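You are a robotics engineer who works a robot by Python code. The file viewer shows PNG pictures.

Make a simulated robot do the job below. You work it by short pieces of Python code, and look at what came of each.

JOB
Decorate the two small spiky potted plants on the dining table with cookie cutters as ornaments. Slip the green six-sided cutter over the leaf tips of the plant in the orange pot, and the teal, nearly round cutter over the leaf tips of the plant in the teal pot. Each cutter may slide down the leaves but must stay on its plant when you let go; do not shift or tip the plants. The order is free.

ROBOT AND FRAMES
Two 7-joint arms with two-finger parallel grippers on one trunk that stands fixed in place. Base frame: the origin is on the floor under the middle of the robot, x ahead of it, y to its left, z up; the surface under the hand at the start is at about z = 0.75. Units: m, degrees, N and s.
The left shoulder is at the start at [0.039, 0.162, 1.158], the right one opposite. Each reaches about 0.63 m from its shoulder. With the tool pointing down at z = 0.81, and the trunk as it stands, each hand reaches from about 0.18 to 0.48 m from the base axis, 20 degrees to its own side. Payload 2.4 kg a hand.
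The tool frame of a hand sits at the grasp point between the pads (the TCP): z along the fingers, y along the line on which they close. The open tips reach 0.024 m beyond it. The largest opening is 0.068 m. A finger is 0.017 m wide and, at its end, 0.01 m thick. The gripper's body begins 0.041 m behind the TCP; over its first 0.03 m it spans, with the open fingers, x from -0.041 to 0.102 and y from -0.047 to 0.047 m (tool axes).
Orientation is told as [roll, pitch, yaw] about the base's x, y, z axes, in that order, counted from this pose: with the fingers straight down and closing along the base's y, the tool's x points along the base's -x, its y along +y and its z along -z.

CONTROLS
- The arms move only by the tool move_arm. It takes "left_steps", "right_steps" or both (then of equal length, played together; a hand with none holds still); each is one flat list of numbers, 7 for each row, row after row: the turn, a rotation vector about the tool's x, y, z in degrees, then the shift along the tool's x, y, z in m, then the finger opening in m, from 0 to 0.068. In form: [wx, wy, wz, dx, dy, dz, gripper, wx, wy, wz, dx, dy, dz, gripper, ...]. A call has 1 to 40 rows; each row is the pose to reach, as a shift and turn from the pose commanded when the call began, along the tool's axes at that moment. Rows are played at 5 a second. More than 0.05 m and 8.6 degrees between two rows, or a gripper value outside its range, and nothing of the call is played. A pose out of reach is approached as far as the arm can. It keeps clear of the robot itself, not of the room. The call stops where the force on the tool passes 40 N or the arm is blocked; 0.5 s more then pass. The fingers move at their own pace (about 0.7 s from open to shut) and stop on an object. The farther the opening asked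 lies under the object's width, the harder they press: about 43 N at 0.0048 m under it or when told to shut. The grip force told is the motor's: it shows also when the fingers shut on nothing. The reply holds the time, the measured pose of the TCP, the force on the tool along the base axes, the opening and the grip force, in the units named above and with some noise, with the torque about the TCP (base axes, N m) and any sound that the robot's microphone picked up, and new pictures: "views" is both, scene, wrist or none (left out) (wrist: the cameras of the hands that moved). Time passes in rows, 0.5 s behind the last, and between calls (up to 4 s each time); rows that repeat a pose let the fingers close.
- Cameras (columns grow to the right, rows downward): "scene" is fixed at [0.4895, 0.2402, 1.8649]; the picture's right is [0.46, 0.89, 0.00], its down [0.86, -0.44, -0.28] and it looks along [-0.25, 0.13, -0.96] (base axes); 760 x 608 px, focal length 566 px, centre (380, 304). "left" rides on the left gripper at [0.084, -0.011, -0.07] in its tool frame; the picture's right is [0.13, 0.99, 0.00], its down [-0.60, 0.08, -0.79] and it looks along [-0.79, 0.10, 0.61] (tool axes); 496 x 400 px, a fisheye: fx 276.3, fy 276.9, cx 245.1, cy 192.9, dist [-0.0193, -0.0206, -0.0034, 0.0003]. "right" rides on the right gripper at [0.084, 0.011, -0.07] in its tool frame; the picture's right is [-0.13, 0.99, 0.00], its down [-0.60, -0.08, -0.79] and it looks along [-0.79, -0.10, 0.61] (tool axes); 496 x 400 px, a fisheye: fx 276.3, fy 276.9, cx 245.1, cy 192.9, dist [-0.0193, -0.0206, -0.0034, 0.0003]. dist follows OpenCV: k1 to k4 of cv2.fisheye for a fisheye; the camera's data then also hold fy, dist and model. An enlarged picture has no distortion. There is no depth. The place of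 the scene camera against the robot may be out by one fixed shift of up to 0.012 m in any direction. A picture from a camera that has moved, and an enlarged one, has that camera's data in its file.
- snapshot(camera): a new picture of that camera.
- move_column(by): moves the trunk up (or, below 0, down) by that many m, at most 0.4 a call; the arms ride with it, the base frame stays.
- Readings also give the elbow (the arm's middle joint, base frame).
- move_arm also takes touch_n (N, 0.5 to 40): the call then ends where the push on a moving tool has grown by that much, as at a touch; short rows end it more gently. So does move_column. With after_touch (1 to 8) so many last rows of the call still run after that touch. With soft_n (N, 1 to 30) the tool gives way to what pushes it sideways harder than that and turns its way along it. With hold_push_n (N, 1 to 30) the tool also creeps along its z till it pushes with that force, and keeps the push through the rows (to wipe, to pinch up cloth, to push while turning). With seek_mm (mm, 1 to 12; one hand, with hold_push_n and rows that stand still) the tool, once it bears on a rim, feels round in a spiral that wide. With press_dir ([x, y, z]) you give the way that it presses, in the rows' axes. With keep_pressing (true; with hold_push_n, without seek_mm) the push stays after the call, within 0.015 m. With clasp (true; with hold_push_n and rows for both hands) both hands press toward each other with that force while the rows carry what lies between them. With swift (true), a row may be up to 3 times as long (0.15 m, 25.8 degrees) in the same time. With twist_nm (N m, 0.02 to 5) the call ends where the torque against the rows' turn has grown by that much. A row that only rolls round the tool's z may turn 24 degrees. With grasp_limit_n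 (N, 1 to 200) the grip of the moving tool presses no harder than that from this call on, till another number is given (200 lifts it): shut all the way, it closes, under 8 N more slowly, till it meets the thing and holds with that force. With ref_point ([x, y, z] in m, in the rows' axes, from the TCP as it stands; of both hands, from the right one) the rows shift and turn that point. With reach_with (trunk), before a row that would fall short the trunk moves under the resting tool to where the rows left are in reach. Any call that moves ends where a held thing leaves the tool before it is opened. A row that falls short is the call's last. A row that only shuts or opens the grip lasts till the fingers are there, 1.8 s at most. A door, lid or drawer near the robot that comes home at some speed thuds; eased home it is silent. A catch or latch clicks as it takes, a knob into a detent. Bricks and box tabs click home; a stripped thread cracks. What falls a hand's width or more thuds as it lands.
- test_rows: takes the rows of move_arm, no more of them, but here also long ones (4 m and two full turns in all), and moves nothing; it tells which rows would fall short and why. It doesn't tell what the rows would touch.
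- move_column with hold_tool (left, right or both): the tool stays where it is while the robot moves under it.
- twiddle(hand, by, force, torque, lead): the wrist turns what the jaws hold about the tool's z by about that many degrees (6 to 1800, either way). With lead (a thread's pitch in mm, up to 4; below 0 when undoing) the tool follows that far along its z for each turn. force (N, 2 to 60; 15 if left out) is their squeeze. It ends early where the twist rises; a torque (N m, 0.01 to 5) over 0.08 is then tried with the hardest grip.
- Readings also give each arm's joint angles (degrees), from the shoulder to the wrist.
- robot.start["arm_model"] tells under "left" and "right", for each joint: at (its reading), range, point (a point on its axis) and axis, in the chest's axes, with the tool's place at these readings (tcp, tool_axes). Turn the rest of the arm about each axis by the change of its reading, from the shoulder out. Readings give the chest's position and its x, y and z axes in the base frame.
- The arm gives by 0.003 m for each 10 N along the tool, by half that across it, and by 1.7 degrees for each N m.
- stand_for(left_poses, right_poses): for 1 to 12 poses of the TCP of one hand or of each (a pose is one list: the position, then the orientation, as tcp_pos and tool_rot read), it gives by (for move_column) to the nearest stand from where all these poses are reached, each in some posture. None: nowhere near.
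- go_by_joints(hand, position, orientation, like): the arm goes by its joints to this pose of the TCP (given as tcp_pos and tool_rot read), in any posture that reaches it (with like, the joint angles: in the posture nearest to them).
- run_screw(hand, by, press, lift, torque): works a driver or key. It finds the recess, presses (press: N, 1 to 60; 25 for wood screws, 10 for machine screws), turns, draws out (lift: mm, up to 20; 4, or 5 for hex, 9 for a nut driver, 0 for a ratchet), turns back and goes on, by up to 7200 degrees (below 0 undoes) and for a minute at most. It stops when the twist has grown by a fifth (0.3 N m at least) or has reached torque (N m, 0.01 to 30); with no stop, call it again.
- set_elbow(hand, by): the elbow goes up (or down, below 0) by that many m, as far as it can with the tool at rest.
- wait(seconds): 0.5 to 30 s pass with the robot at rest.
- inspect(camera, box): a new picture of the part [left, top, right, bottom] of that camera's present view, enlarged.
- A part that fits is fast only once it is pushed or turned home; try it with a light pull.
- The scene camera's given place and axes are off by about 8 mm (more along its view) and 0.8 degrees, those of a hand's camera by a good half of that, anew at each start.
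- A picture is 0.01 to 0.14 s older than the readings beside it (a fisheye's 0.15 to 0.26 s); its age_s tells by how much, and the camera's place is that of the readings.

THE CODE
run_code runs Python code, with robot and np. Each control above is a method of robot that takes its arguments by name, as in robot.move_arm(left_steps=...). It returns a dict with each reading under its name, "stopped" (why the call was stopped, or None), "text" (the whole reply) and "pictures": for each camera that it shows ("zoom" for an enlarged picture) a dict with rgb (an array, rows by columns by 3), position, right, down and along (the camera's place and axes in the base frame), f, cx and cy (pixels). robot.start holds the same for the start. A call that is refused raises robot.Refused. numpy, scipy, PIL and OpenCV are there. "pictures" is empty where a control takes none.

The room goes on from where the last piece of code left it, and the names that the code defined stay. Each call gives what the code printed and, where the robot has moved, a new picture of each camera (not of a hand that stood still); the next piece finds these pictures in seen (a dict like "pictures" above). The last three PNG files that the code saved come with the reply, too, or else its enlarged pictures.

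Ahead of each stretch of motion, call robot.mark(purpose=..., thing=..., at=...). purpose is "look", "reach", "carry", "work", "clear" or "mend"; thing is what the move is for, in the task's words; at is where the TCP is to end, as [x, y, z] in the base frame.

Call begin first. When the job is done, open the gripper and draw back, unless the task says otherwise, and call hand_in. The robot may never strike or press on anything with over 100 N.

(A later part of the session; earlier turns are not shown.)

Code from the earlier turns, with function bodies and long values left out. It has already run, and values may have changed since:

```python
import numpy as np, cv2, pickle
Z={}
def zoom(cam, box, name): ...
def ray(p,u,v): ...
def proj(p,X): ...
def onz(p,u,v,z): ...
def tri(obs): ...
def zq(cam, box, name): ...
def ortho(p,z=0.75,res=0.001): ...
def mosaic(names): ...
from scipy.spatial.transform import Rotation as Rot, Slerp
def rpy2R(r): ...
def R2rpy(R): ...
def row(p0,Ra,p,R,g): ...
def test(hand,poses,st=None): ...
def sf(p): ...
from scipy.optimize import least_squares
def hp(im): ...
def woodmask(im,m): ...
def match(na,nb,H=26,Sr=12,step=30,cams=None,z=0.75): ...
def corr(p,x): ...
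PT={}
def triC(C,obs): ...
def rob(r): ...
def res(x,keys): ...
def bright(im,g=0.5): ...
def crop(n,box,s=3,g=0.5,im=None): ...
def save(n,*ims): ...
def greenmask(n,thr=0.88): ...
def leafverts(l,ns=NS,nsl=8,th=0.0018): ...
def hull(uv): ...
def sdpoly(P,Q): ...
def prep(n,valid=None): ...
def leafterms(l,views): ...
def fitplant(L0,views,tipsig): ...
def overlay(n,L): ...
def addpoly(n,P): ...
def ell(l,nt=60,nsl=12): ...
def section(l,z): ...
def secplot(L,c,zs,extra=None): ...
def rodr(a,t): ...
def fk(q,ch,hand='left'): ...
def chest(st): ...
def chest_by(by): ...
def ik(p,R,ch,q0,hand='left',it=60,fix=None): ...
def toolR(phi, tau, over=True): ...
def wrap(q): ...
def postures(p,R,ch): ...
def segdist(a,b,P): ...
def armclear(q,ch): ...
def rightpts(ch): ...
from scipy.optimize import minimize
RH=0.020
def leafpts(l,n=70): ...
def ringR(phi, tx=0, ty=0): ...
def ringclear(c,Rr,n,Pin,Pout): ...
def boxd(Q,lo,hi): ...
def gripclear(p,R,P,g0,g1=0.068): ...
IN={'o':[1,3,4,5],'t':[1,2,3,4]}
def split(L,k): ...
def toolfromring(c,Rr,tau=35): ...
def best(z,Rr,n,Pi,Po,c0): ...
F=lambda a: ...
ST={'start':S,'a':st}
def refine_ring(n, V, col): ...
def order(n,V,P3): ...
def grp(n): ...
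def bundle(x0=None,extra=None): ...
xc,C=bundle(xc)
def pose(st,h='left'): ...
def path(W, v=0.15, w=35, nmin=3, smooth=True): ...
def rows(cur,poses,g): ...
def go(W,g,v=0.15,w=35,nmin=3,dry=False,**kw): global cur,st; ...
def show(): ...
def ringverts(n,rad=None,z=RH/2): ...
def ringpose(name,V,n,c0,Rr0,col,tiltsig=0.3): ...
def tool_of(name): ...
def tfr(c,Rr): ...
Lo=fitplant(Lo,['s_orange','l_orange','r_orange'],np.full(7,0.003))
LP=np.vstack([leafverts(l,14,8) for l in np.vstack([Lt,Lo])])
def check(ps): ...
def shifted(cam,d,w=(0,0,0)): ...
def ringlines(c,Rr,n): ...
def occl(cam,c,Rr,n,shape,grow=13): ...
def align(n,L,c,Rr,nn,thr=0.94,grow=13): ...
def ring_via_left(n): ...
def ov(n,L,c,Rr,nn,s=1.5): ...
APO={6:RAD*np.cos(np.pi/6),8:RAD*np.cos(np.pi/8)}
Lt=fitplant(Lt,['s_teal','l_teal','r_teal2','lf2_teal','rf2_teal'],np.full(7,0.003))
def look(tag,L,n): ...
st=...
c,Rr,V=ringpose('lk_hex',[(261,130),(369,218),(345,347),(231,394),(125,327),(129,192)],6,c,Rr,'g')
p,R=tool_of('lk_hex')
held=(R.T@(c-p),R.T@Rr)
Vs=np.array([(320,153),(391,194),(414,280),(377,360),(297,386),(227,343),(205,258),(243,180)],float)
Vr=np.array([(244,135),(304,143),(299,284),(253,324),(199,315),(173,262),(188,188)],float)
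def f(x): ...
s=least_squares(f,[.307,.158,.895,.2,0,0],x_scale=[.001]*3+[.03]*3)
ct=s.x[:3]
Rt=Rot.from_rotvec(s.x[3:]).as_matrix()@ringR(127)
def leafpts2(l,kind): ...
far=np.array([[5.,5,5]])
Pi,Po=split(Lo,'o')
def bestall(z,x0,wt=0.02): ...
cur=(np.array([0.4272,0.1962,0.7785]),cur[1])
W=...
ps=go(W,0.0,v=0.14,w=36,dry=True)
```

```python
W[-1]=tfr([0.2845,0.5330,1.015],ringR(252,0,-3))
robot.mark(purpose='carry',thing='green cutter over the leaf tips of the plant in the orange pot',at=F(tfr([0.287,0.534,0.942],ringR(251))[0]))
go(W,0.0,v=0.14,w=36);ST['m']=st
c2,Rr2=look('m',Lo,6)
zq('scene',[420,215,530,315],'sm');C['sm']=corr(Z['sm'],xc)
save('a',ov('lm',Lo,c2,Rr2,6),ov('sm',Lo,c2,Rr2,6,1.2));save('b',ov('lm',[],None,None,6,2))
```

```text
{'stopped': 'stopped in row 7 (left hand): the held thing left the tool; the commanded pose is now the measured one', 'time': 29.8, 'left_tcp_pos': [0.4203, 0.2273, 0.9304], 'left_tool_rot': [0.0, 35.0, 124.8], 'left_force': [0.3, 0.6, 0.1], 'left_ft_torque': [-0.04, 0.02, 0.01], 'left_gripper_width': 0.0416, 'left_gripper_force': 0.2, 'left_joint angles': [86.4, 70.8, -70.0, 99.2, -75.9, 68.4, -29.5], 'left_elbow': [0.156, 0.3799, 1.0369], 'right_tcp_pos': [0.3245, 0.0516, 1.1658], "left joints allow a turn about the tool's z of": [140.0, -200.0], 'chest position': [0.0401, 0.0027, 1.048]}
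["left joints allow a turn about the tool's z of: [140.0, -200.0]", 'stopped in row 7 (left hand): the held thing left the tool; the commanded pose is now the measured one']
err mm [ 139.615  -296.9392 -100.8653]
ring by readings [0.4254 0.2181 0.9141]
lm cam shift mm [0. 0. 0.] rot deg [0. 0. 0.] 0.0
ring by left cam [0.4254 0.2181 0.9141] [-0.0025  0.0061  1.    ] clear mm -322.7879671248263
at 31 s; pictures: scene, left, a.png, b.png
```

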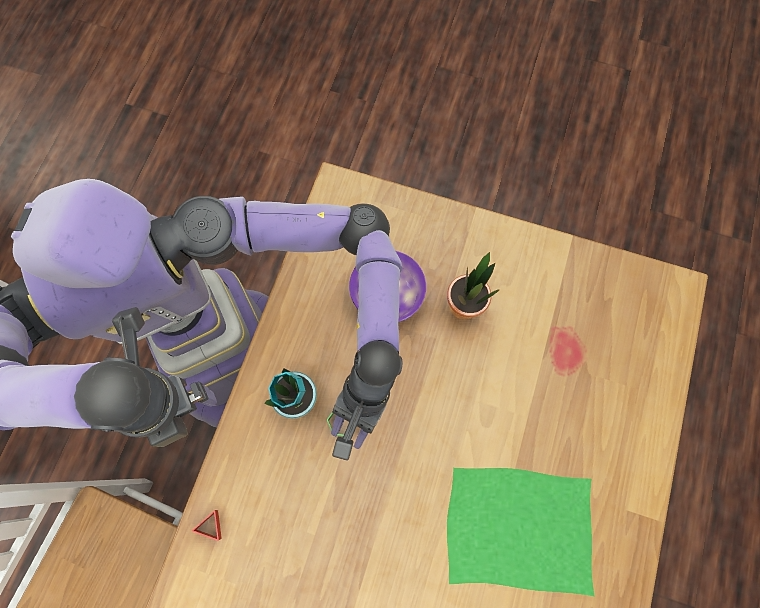

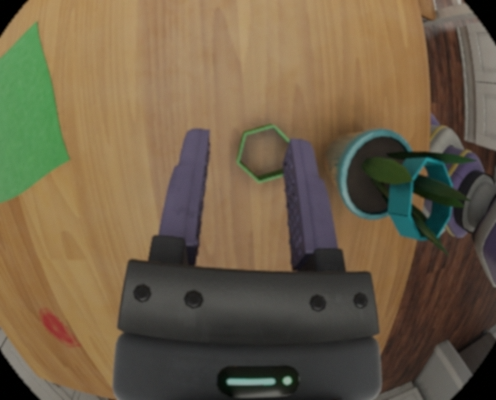

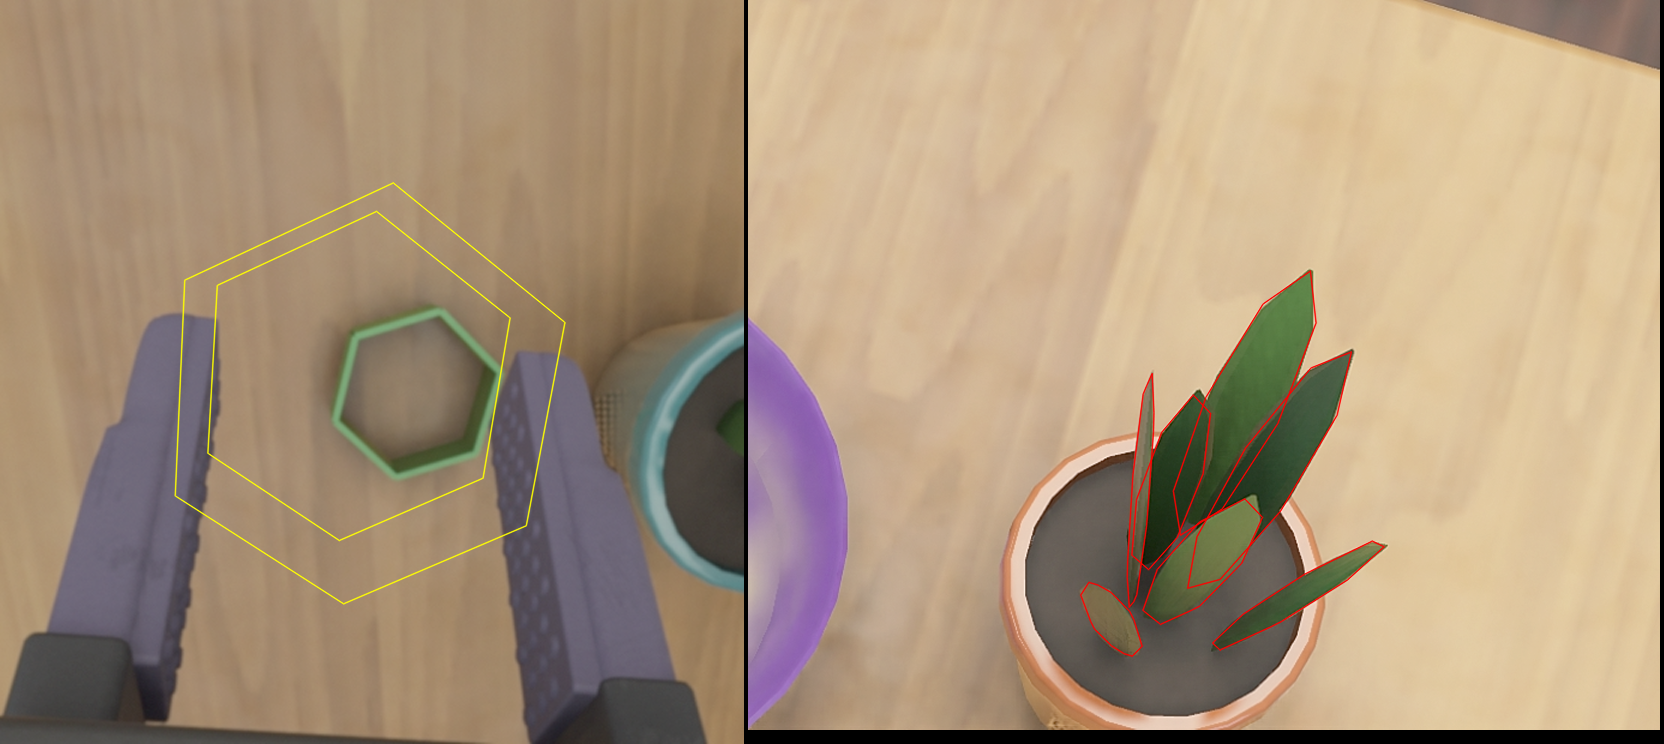

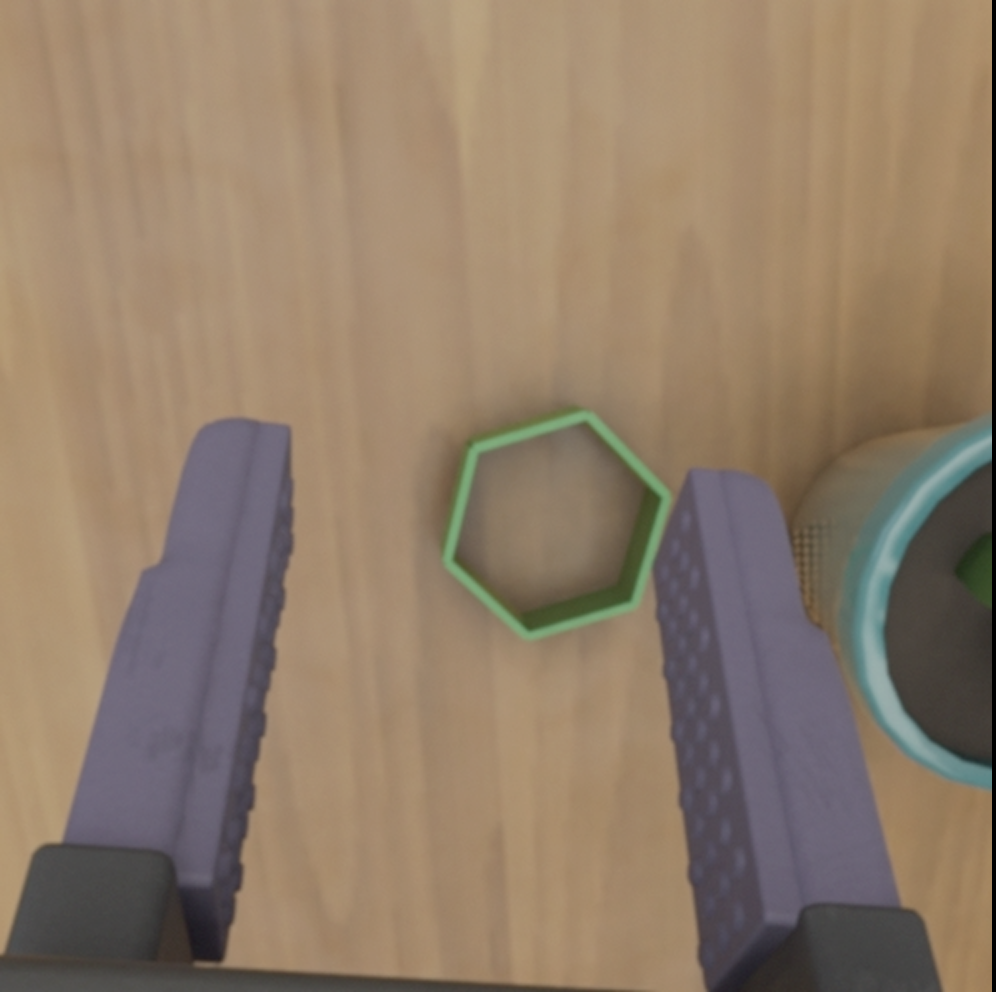

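```python
zq('left',[200,100,320,210],'ln_hex');zq('scene',[240,350,350,440],'sn_teal');zq('left',[320,100,490,260],'ln_teal');zq('scene',[290,375,400,465],'sn_hex')
for n in('ln_hex','sn_teal','ln_teal','sn_hex'): C[n]=corr(Z[n],xc)
P=np.array([onz(corr(Z['lm'],xc),u/2,v/2,0.771) for u,v in [(588,414),(667,497),(634,605),(528,635),(447,560),(472,448)]]);c=P.mean(0)-[0,0,.01]
ang=np.degrees(np.arctan2(*(P-P.mean(0))[:,1::-1].T))%60;print(c,ang)
phi=60+np.median(ang) if np.median(ang)>25 else 120+np.median(ang)
c,Rr,V=ringpose('ln_hex',proj(C['ln_hex'],P),6,c,ringR(phi),'g')
phi=np.degrees(np.arctan2(Rr[1,0],Rr[0,0]));print(phi, tool_of('ln_hex')[0],R2rpy(tool_of('ln_hex')[1]))
rim=np.array([onz(C['s_teal'],u,v,0.824) for u,v in [(212,305),(526,300),(370,145),(365,463)]]);print(rim,rim.mean(0),np.linalg.norm(rim-rim.mean(0),axis=1))
an=np.radians(np.arange(0,360,5));pc=rim.mean(0)
POT=np.vstack([np.stack([pc[0]+r*np.cos(an),pc[1]+r*np.sin(an),0*an+z],1) for r,z in((.031,.752),(.036,.78),(.041,.808),(.0445,.812),(.0445,.826))])
OB=np.vstack([POT,LP]+ringlines(ct,Rt,8))
for ph_ in(phi,phi-60):
    R=toolR(ph_,35);p=np.r_[c[:2],0.7625]-0.019*R[:,2]-0.003*ringR(ph_)[:,0]
    print(ph_,[np.round(gripclear(p+[0,0,dz],R,OB,0.05),3).tolist() for dz in(0,.02,.04,.07,.1)])
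    q,e=ik(p,R,chest(st),st['left_joint angles']);print(q.round(),e,armclear(q,chest(st)))
print(np.abs(Z['sn_teal']['rgb'][100:480,150:540].astype(float)-Z['sk_teal']['rgb'][100:480,150:540]).mean())
save('a',ov('ln_hex',[],c,Rr,6,1),ov('ln_teal',[],None,None,6,1),ov('sn_teal',Lt,ct,Rt,8,1))
```

```text
[0.3854 0.2179 0.761 ] [56.8603 56.3008 56.7813 57.4144 56.5603 57.7355]
ring [0.388  0.2184 0.765 ] [3.5336 1.1654 0.5814] rms px 3.1815566336748966
117.42081166659204 [0.4207 0.2257 0.9307] [ -0.1563  35.1721 124.7167]
[[0.2899 0.1217 0.824 ]
 [0.327  0.1974 0.824 ]
 [0.2698 0.1775 0.824 ]
 [0.3466 0.141  0.824 ]] [0.3083 0.1594 0.824 ] [0.0419 0.0423 0.0426 0.0425]
117.42081166659204 [[0.017, 0.011], [0.011, 0.016], [0.008, 0.016], [0.009, 0.02], [0.023, 0.037]]
[ 65.  71. -79.  96. -75.  45. -52.] 1.607693161526163e-06 [0.1871 0.134  0.0899]
57.420811666592044 [[0.046, 0.015], [0.043, 0.01], [0.035, 0.015], [0.035, 0.024], [0.051, 0.045]]
[  74.   45.  -77.   54.  -69.   91. -117.] 9.5932597203458e-07 [0.1539 0.1313 0.0971]
2.668816914080072
at 32 s; pictures: a.png
```

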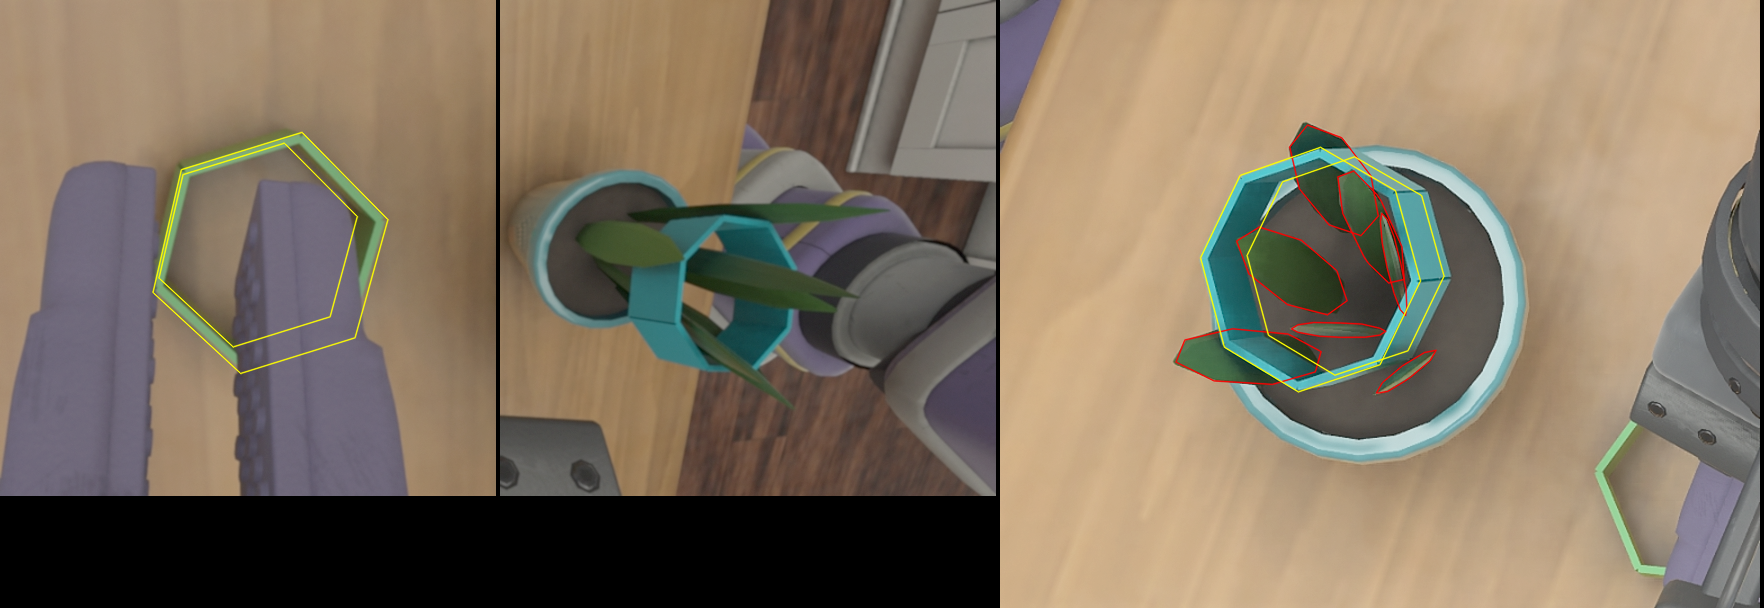

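```python
zz=np.array([(588,414),(667,497),(634,605),(528,635),(447,560),(472,448)])/2
c,Rr,V=ringpose('lm',zz,6,np.array([.3854,.2179,.761]),ringR(116.8),'g')
Ps=np.array([onz(C['sn_teal'],u,v,0.772) for u,v in[(599,471),(639,569)]]);M=ringverts(6)@Rr.T+c
print([ (p-M[np.linalg.norm(M-p,axis=1).argmin()]) for p in Ps])
phi=np.degrees(np.arctan2(Rr[1,0],Rr[0,0]));RG1=toolR(phi,35)
def gpose(c): return np.r_[c[:2],0.7622]-0.019*RG1[:,2]-0.005*ringR(phi)[:,0]
pG1=gpose(c);away=-ringR(phi)[:,1];print(phi,pG1,away)
cur=pose(st)
W=[(pG1+0.020*away+[0,0,0.075],toolR(phi+2,35)),(pG1+0.005*away+[0,0,0.030],RG1)]
ps=go(W,0.066,v=0.08,dry=True)
cl=np.array([gripclear(p,R,OB,0.0,0.066) for p,R in ps]);print(cl.T)
assert cl.min()>0.010
robot.mark(purpose='mend',thing='green six-sided cutter that slipped onto the table',at=F(pG1))
go(W,0.066,v=0.08)
zq('left',[120,40,380,230],'lo_hex');save('a',Z['lo_hex']['rgb'])
```

```text
ring [0.3856 0.218  0.7612] [-0.0299  0.0262  0.2885] rms px 0.0826884510793718
[array([ 0.001 , -0.0004,  0.0008]), array([ 0.0011, -0.0006,  0.0008])]
117.08849812594097 [0.383  0.2232 0.7778] [ 0.8903  0.4554 -0.    ]
10 every row is in reach
[[0.0522 0.0508 0.0484 0.0465 0.0353 0.0275 0.022  0.0166 0.0136 0.0126]
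 [0.0731 0.0697 0.0631 0.054  0.0451 0.037  0.0303 0.0245 0.0203 0.0189]]
{'stopped': None, 'time': 34.5, 'left_tcp_pos': [0.3883, 0.2249, 0.8075], 'left_tool_rot': [0.0, 35.1, 117.0], 'left_force': [0.7, -0.9, 0.7], 'left_ft_torque': [-0.01, -0.03, 0.01], 'left_gripper_width': 0.0665, 'left_gripper_force': 0.1, 'left_joint angles': [66.9, 73.0, -75.5, 100.2, -75.8, 49.6, -47.8], 'left_elbow': [0.1408, 0.3851, 1.0033], 'right_tcp_pos': [0.324, 0.0517, 1.166], "left joints allow a turn about the tool's z of": [120.0, -220.0], 'chest position': [0.0397, 0.0028, 1.0481]}
["left joints allow a turn about the tool's z of: [120.0, -220.0]"]
err mm [ 0.8957 -0.5882 -0.2639]
at 34 s; pictures: scene, left, a.png
```

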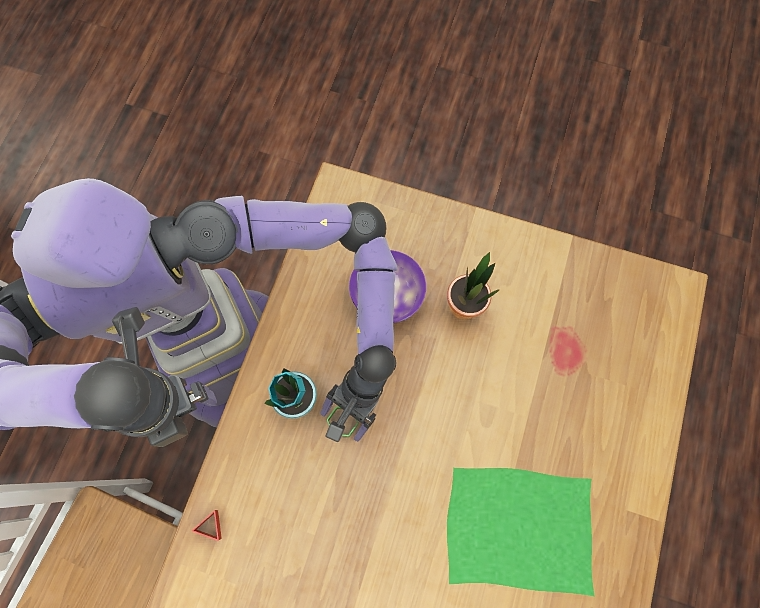

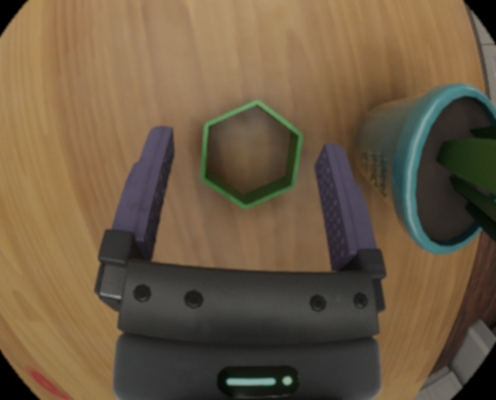

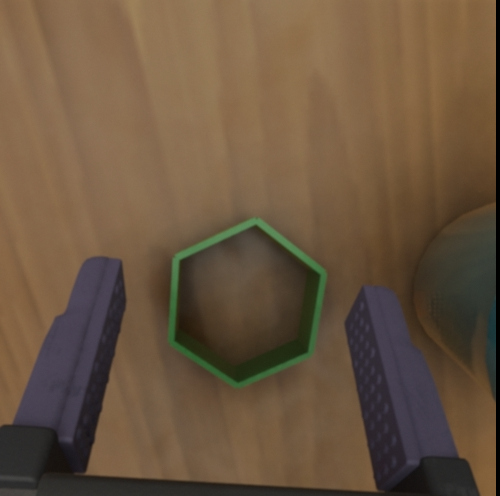

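```python
c,Rr,V=ringpose('lo_hex',[(257,221),(323,273),(312,353),(239,385),(171,342),(175,258)],6,c,Rr,'g')
assert np.linalg.norm(c[:2]-[.3856,.218])<0.004
pG1=gpose(c);print(pG1)
cur=((cur[0]+pose(st)[0])/2,cur[1])
go([(pG1+0.0015*away+[0,0,0.017],RG1),(pG1,RG1)],0.066,v=0.04,touch_n=5)
if not st['stopped']:
    st=robot.move_arm(left_steps=[0,0,0,0,0,0,0.0],grasp_limit_n=28);show();ST['p']=st
    zq('left',[140,60,360,250],'lp_hex');zq('scene',[240,350,350,440],'sp_teal');C['sp_teal']=corr(Z['sp_teal'],xc)
    save('a',Z['lp_hex']['rgb'],ov('sp_teal',Lt,ct,Rt,8,1))
```

```text
ring [0.385  0.2172 0.7599] [ 0.0019 -0.0398 -0.0273] rms px 0.041447377261081504
[0.3823 0.2224 0.7778]
{'stopped': None, 'time': 36.2, 'left_tcp_pos': [0.3819, 0.2218, 0.7778], 'left_tool_rot': [0.0, 35.1, 117.0], 'left_force': [0.6, 0.2, 0.1], 'left_ft_torque': [-0.01, -0.02, 0.03], 'left_gripper_width': 0.0665, 'left_gripper_force': 0.1, 'left_joint angles': [62.8, 71.5, -77.0, 98.8, -76.9, 44.7, -49.9], 'left_elbow': [0.1399, 0.3798, 0.9931], 'right_tcp_pos': [0.324, 0.0516, 1.166], "left joints allow a turn about the tool's z of": [120.0, -220.0], 'chest position': [0.0397, 0.0028, 1.0481]}
["left joints allow a turn about the tool's z of: [120.0, -220.0]"]
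err mm [-0.4216 -0.6331  0.0361]
{'stopped': None, 'time': 37.6, 'left_tcp_pos': [0.3818, 0.2222, 0.7778], 'left_tool_rot': [0.1, 35.1, 117.0], 'left_force': [-0.5, 0.3, -1.2], 'left_mean force': [0.11, 0.04, 0.11], 'left_ft_torque': [-0.01, -0.02, 0.01], 'left_gripper_width': 0.0514, 'left_gripper_force': 25.3, 'left_joint angles': [62.8, 71.6, -77.0, 98.7, -76.8, 44.9, -50.0], 'left_elbow': [0.1399, 0.3798, 0.9931], 'right_tcp_pos': [0.3241, 0.0517, 1.166], "left joints allow a turn about the tool's z of": [120.0, -220.0], 'chest position': [0.0397, 0.0028, 1.0481]}
["left joints allow a turn about the tool's z of: [120.0, -220.0]"]
at 38 s; pictures: scene, left, a.png
```

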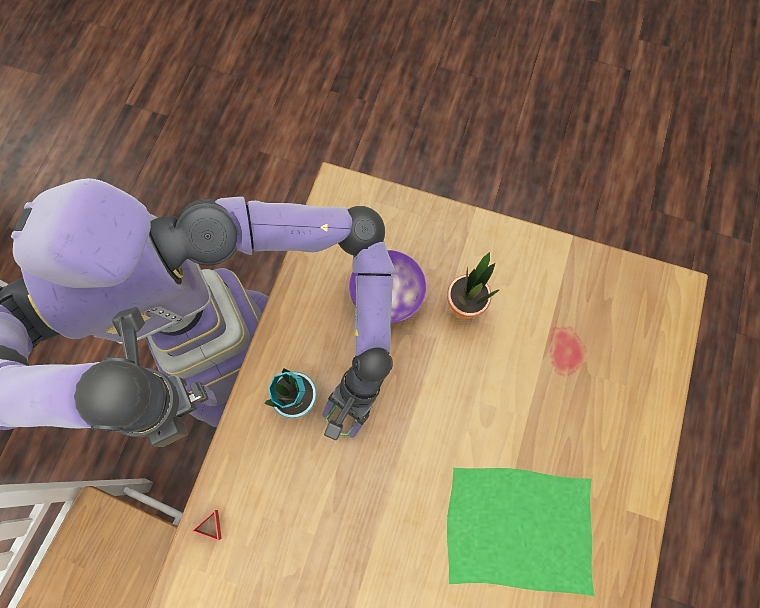

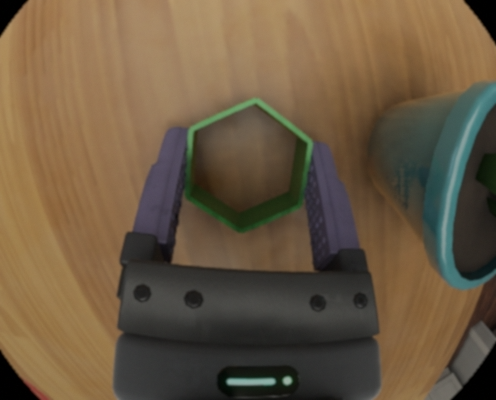

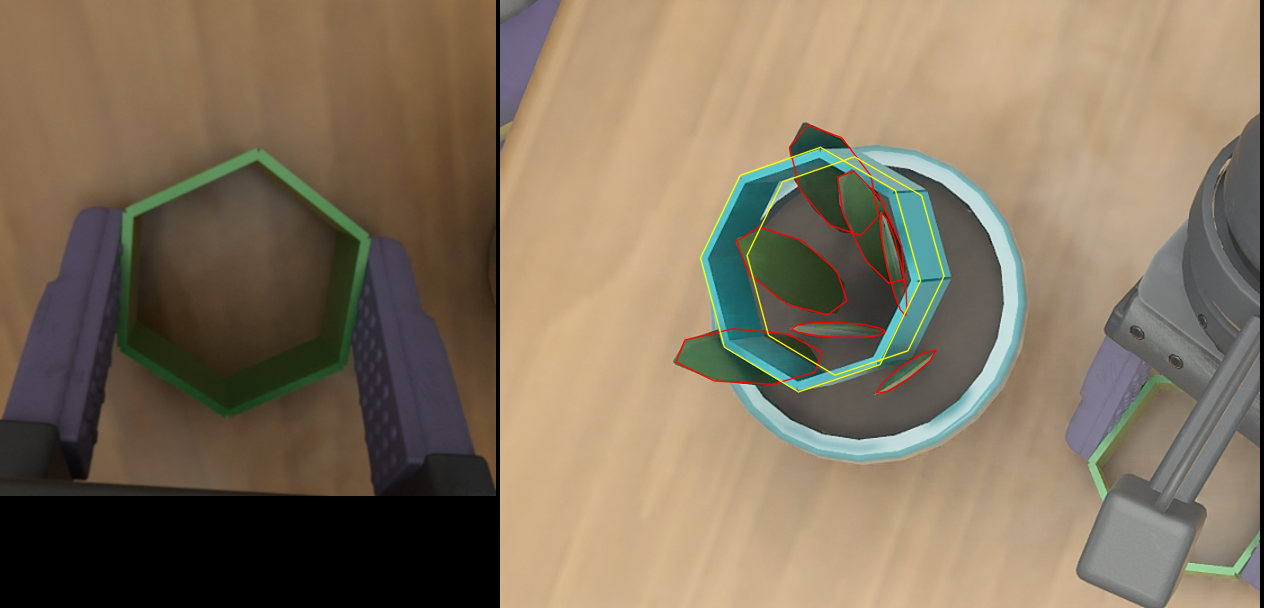

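```python
def heldpose(name,V,ts=0.3):
    p,R=tool_of(name)
    c,Rr,V=ringpose(name,V,6,p+R@held[0],R@held[1],'g',ts)
    return (R.T@(c-p),R.T@Rr),V
held,Vh=heldpose('lp_hex',[(258,155),(365,240),(343,364),(227,410),(123,344),(128,214)]);print(held)
cur=((cur[0]+pose(st)[0])/2,cur[1])
robot.mark(purpose='carry',thing='green cutter over the leaf tips of the plant in the orange pot',at=F(tfr([0.287,0.534,0.945],ringR(251))[0]))
go([(cur[0]+[0,0,0.012]+0.002*away,RG1),(cur[0]+[0.008,0.022,0.04],toolR(phi+2,35))],0.0,v=0.07)
zq('left',[140,60,360,250],'lq_hex')
if not st['stopped']:
    h2,V2=heldpose('lq_hex',Vh);print(h2[0],(V2-Vh).round(2))
save('a',Z['lp_hex']['rgb'],Z['lq_hex']['rgb'])
```

```text
ring [0.3839 0.2182 0.7618] [ 0.3264  0.0673 -0.1294] rms px 0.39472277915741577
(array([-0.0057,  0.    ,  0.0165]), array([[-0.8196, -0.0052,  0.5729],
       [-0.0038,  1.    ,  0.0037],
       [-0.5729,  0.0009, -0.8196]]))
{'stopped': None, 'time': 39.2, 'left_tcp_pos': [0.3901, 0.2441, 0.8182], 'left_tool_rot': [0.4, 35.0, 119.0], 'left_force': [-0.2, -0.5, 0.4], 'left_ft_torque': [0.0, 0.02, 0.03], 'left_gripper_width': 0.0514, 'left_gripper_force': 25.6, 'left_joint angles': [67.0, 74.8, -73.4, 98.3, -73.4, 52.0, -49.5], 'left_elbow': [0.1338, 0.3871, 1.0094], 'right_tcp_pos': [0.3241, 0.0516, 1.166], "left joints allow a turn about the tool's z of": [120.0, -220.0], 'chest position': [0.0397, 0.0029, 1.0481]}
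["left joints allow a turn about the tool's z of: [120.0, -220.0]"]
err mm [ 0.0392 -0.2166  0.4181]
ring [0.3922 0.2385 0.8016] [-0.1575  0.1198 -0.1657] rms px 0.5757239222100706
[-0.0058  0.      0.0167] [[ 0.02  0.19]
 [-0.28 -0.07]
 [ 0.26 -0.36]
 [-0.07 -0.6 ]
 [-0.95 -1.14]
 [-0.83  0.24]]
at 39 s; pictures: scene, left, a.png
```

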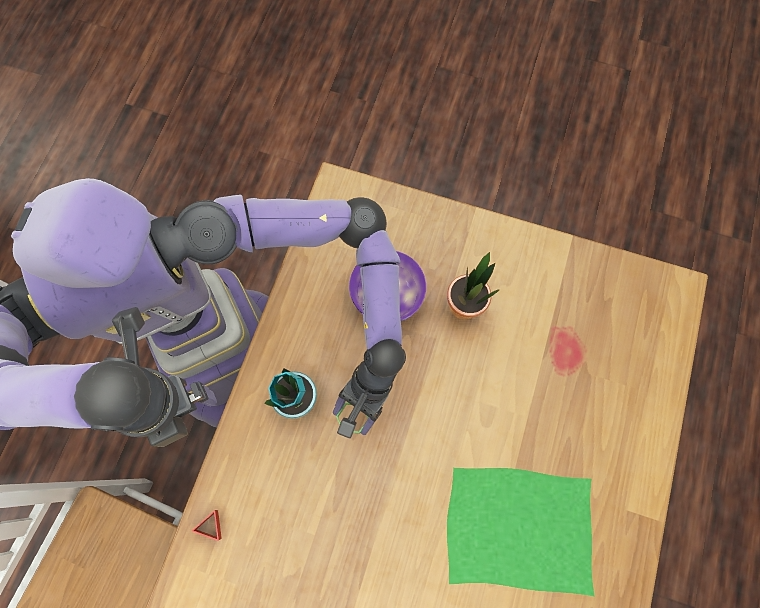

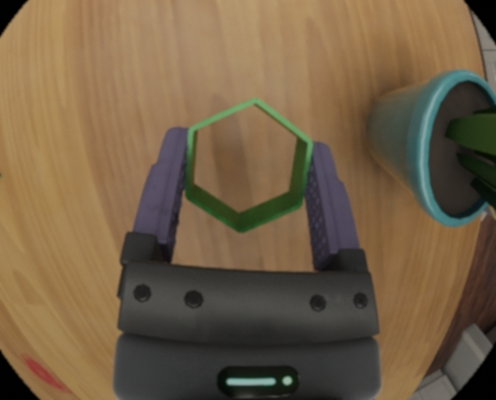

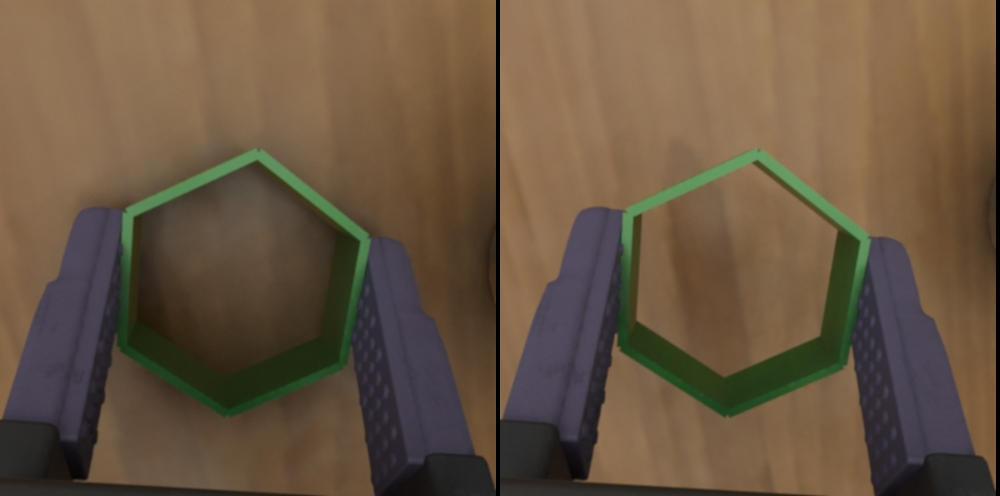

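```python
W=[tfr([0.392,0.305,0.925],ringR(148)),tfr([0.362,0.41,1.02],ringR(200)),tfr([0.305,0.51,1.028],ringR(240)),tfr([0.2845,0.5330,1.016],ringR(252,0,-3))]
ps=go(W,0.0,v=0.12,w=32,dry=True)
cl=np.array([gripclear(p,R,OB,0.0,0.055) for p,R in ps]);print(cl.min(0));assert cl.min()>0.02
q=np.array(st['left_joint angles']);ac=[]
for p,R in ps:
    q,e=ik(p,R,chest(st),q);ac.append(armclear(q,chest(st)))
print(np.min(ac,0),q.round());assert np.min(ac,0)[:2].min()>0.09
go(W,0.0,v=0.12,w=32);ST['r']=st
if not st['stopped']:
    c2,Rr2=look('r',Lo,6)
    zq('scene',[420,215,530,315],'sr');C['sr']=corr(Z['sr'],xc)
    save('a',ov('lr',Lo,c2,Rr2,6),ov('sr',Lo,c2,Rr2,6,1.2));save('b',ov('lr',[],None,None,6,2))
```

```text
25 every row is in reach
[0.0298 0.0338]
[0.1916 0.1558 0.0467] [  91.   96.  -55.   93. -121.  100.   59.]
{'stopped': None, 'time': 44.7, 'left_tcp_pos': [0.2799, 0.5288, 1.0322], 'left_tool_rot': [3.9, 35.9, -105.4], 'left_force': [0.3, -0.1, 0.1], 'left_ft_torque': [-0.01, 0.02, -0.02], 'left_gripper_width': 0.0514, 'left_gripper_force': 25.6, 'left_joint angles': [92.2, 96.8, -55.0, 94.1, -120.3, 100.4, 60.0], 'left_elbow': [0.0481, 0.4024, 1.0604], 'right_tcp_pos': [0.3238, 0.0516, 1.1661], "left joints allow a turn about the tool's z of": [230.0, -110.0], 'chest position': [0.0381, 0.0037, 1.047]}
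["left joints allow a turn about the tool's z of: [230.0, -110.0]"]
err mm [-2.1457  0.3628 -0.4637]
ring by readings [0.285  0.5327 1.0154]
lr cam shift mm [ 0.7226 -2.1189  1.5808] rot deg [0.3144 0.1214 0.0882] 327.2237228590402
ring by left cam [0.2855 0.5312 1.0168] [-0.0528 -0.0077  0.9986] clear mm 17.39238327325768
at 45 s; pictures: scene, left, a.png, b.png
```

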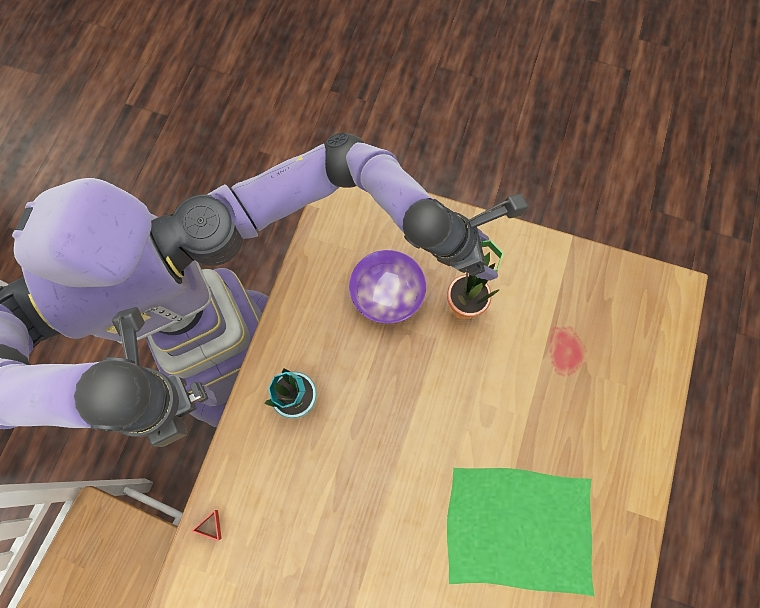

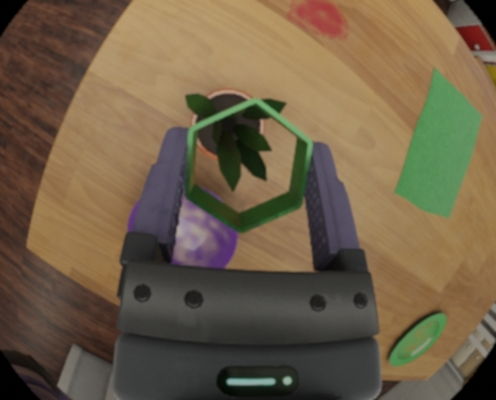

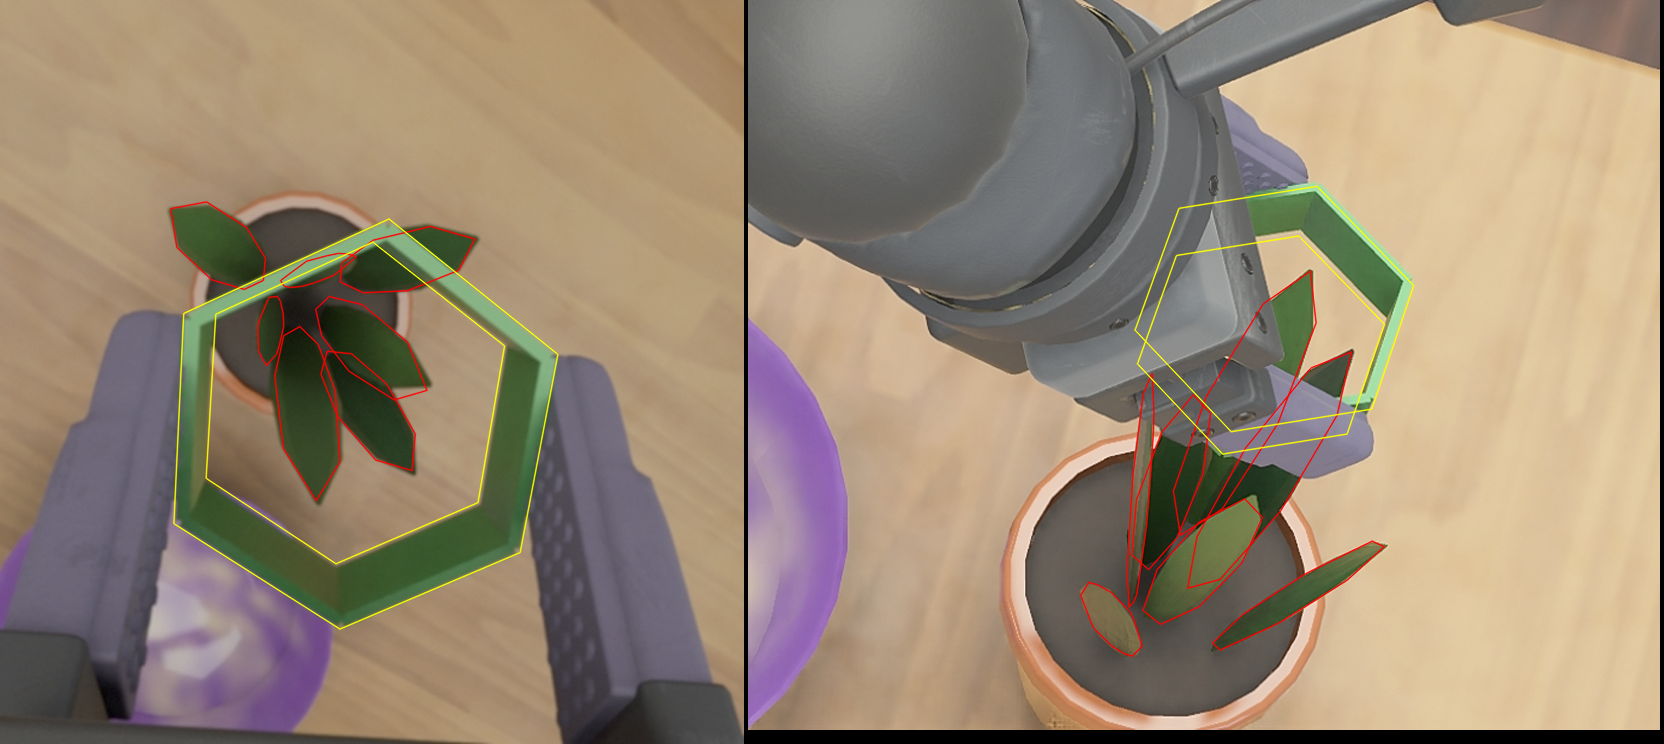

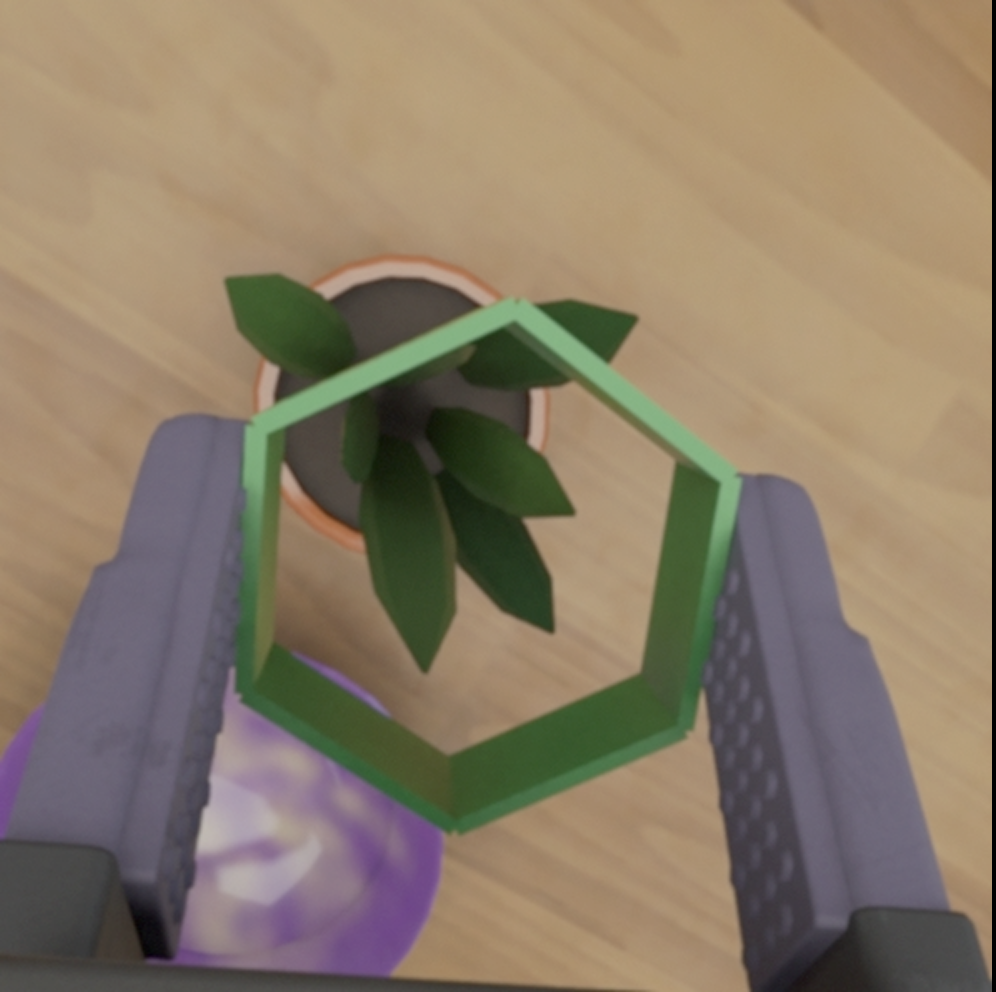

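```python
tipsr=dict(F=(425,672),D=(574,514),A=(225,279),C=(637,317))
for k,uv in tipsr.items():
    X,r=triC(C,PT['o'+k]+[('lr',uv[0]/2-.25,uv[1]/2-.25)]);print(k,X,r.round(1),Lo['ABCDEFG'.index(k),3:6])
print('B',triC(C,PT['oB']),Lo[1,3:6]);print('E',triC(C,PT['oE']),Lo[4,3:6])
print('G',triC(C,[('l_orange',94,379),('lr',276.2,315.8)]),Lo[6,3:6])
L0=Lo.copy()
for k in 'ABCDEF':
    ob_=PT['o'+k]+([('lr',tipsr[k][0]/2-.25,tipsr[k][1]/2-.25)] if k in tipsr else [])
    L0['ABCDEFG'.index(k),3:6]=triC(C,ob_)[0]
Lo=fitplant(L0,['s_orange','l_orange','r_orange','lr'],np.array([.0001]*6+[.002]));print(Lo)
Pi,Po=split(Lo,'o')
c2,Rr2=look('r2',Lo,6)
print(np.degrees(np.arctan2(Rr2[1,0],Rr2[0,0]))%360)
for z in (0.995,0.99,0.98,0.974,0.968,0.96,0.95,0.945,0.94):
    x,cl=bestall(z,[286.5,534,250,0,0]);cc,c0=best(z,ringR(252,0,-3),6,Pi,Po,[.2865,.534]);print(z,x.round(1),round(cl,2),'| fixed',cc,round(c0,2),np.round(gripclear(*tfr(cc,ringR(252,0,-3)),np.vstack([Pi,Po]),0.052),4))
save('a',ov('lr2',Lo,c2,Rr2,6,2))
```

```text
F [0.277  0.5119 0.9903] [-0.6  0.3 -0.   1.3 -0.5 -0.3] [0.2768 0.5122 0.9891]
D [0.3076 0.5256 0.9662] [-1.5 -0.3 -0.2  0.9  0.7 -1.5] [0.3066 0.5239 0.9642]
A [0.2594 0.5733 0.9414] [-0.5 -0.4 -0.1 -0.4  0.9 -0.5] [0.2596 0.5734 0.9416]
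C [0.3278 0.5531 0.9459] [-0.   0.2 -0.5  0.6 -0.5  0.1] [0.3274 0.553  0.9451]
B (array([0.291 , 0.5569, 0.9833]), array([-0.2801,  0.3376,  0.8244, -0.1151])) [0.2911 0.5567 0.9831]
E (array([0.2709, 0.5388, 0.9288]), array([-0.3301,  0.3939,  1.1274, -0.1875])) [0.2713 0.5369 0.93  ]
G (array([0.3053, 0.4952, 0.9305]), array([-0.1567,  0.1608, -0.1491, -0.0182])) [0.305  0.4958 0.9284]
694.8717810400176
694.8717772520587
694.8717753071895
[[0.2776 0.5512 0.8149 0.2595 0.5733 0.9414 0.723  0.0095]
 [0.2899 0.5447 0.813  0.2911 0.5569 0.9832 3.1272 0.0091]
 [0.3063 0.5443 0.8141 0.3276 0.5531 0.9459 2.0034 0.0095]
 [0.295  0.5338 0.8122 0.3072 0.5256 0.9661 1.1057 0.0094]
 [0.2817 0.5377 0.8171 0.2709 0.5387 0.9288 1.3791 0.0089]
 [0.2864 0.5314 0.8084 0.2769 0.512  0.9902 2.6799 0.0099]
 [0.2958 0.5194 0.8171 0.3048 0.4959 0.9282 0.3753 0.0095]]
ring by readings [0.285  0.5327 1.0154]
lr2 cam shift mm [ 1.1482 -2.0128  2.6962] rot deg [0.3181 0.2384 0.0223] 169.97658224863818
ring by left cam [0.2856 0.5314 1.0179] [-0.0507 -0.0077  0.9987] clear mm 17.404782980410978
252.11666395909577
0.995 [  666.8 -1492.8  3184.9    25.9  -174.8] 1994.59 | fixed [0.2827 0.533  0.995 ] 3.04 [0.022  0.0487]
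0.99 [284.7 533.6 253.    2.   -1.6] 2.39 | fixed [0.2843 0.5339 0.99  ] 2.2 [0.0172 0.0438]
0.98 [285.5 534.  251.7   0.8  -2.4] 2.04 | fixed [0.2854 0.5341 0.98  ] 1.97 [0.0081 0.0353]
0.974 [285.8 534.  253.1  -1.1  -5.8] 1.86 | fixed [0.2864 0.5339 0.974 ] 1.68 [0.0044 0.0304]
0.968 [286.7 534.  250.5  -0.6  -4.8] 1.76 | fixed [0.2867 0.5338 0.968 ] 1.66 [0.0038 0.0255]
0.96 [287.4 533.8 253.5  -0.2  -5.6] 1.81 | fixed [0.2872 0.5338 0.96  ] 1.7 [0.0038 0.0189]
0.95 [287.2 533.9 251.6   0.    0. ] 1.9 | fixed [0.2878 0.5339 0.95  ] 1.89 [0.0038 0.0107]
0.945 [287.4 534.2 249.    0.1  -0.2] 2.15 | fixed [0.2879 0.5339 0.945 ] 2.1 [0.0037 0.0065]
0.94 [287.4 534.1 250.8   0.    0. ] 2.43 | fixed [0.288  0.5341 0.94  ] 2.36 [0.0034 0.0024]
at 45 s; pictures: a.png
```

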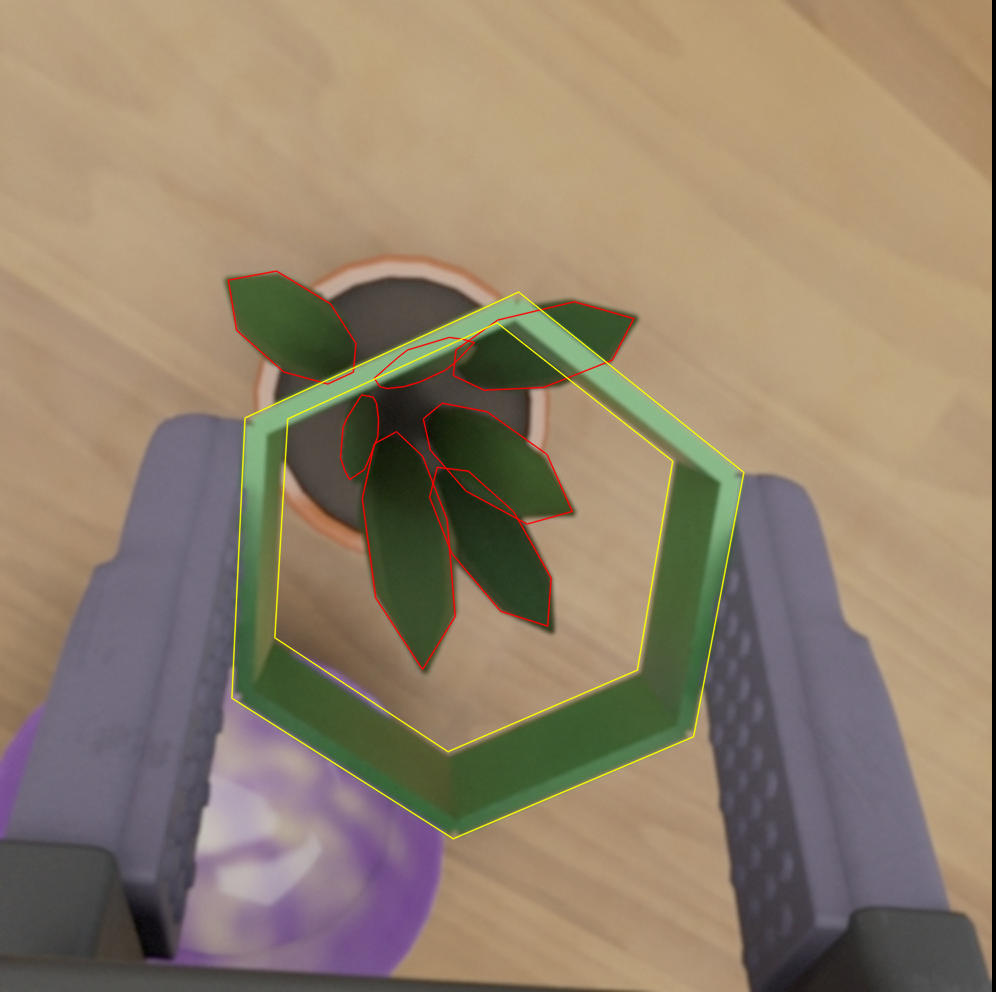

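```python
WT=0.0021
RO=ringR(252,0,-3)
cur=tfr(c2+[0,0,-0.0005],Rr2)
go([tfr([0.2842,0.5330,1.007],RO),tfr([0.2840,0.5333,0.998],RO)],0.0,v=0.02,touch_n=2)
def tipinfo(c,Rr):
    an=np.pi/2+np.arange(6)*np.pi/3;N=np.stack([np.cos(an),np.sin(an)])
    for i in IN['o']:
        Q=(Lo[i,3:6]-c)@Rr;print('ABCDEFG'[i],'inside by %.1f mm, over the lower rim by %.1f'%(1000*(APO[6]-WT/2-(Q[:2]@N).max()),1000*(Q[2]+RH/2)))
def full(tag):
    global c2,Rr2
    c2,Rr2=look(tag,Lo,6);tipinfo(c2,Rr2)
    zq('scene',[420,215,530,315],'s'+tag);C['s'+tag]=corr(Z['s'+tag],xc)
    save('a',ov('l'+tag,Lo,c2,Rr2,6),ov('s'+tag,Lo,c2,Rr2,6,1.2));save('b',ov('l'+tag,[],None,None,6),ov('s'+tag,[],None,None,6,1.2))
full('s1')
```

```text
{'stopped': None, 'time': 46.4, 'left_tcp_pos': [0.2812, 0.5301, 1.012], 'left_tool_rot': [3.6, 35.2, -105.7], 'left_force': [0.5, -0.1, 0.0], 'left_ft_torque': [-0.01, -0.01, 0.0], 'left_gripper_width': 0.0514, 'left_gripper_force': 25.3, 'left_joint angles': [90.1, 99.2, -58.2, 95.5, -118.3, 96.0, 62.1], 'left_elbow': [0.0385, 0.4023, 1.0573], 'right_tcp_pos': [0.3241, 0.0516, 1.166], "left joints allow a turn about the tool's z of": [230.0, -110.0], 'chest position': [0.0382, 0.0037, 1.047]}
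["left joints allow a turn about the tool's z of: [230.0, -110.0]"]
err mm [-0.3457  1.3628 -2.6637]
ring by readings [0.2835 0.5337 0.9972]
ls1 cam shift mm [-0.132  -1.4644  2.4563] rot deg [0.4223 0.0916 0.1082] 198.47514293207988
ring by left cam [0.2832 0.5331 0.9994] [-0.0451 -0.0005  0.999 ] clear mm 3.8736050149246775
B inside by 2.4 mm, over the lower rim by -6.5
D inside by 0.4 mm, over the lower rim by -24.4
E inside by 7.6 mm, over the lower rim by -60.0
F inside by 4.8 mm, over the lower rim by 1.1
at 46 s; pictures: scene, left, a.png, b.png
```

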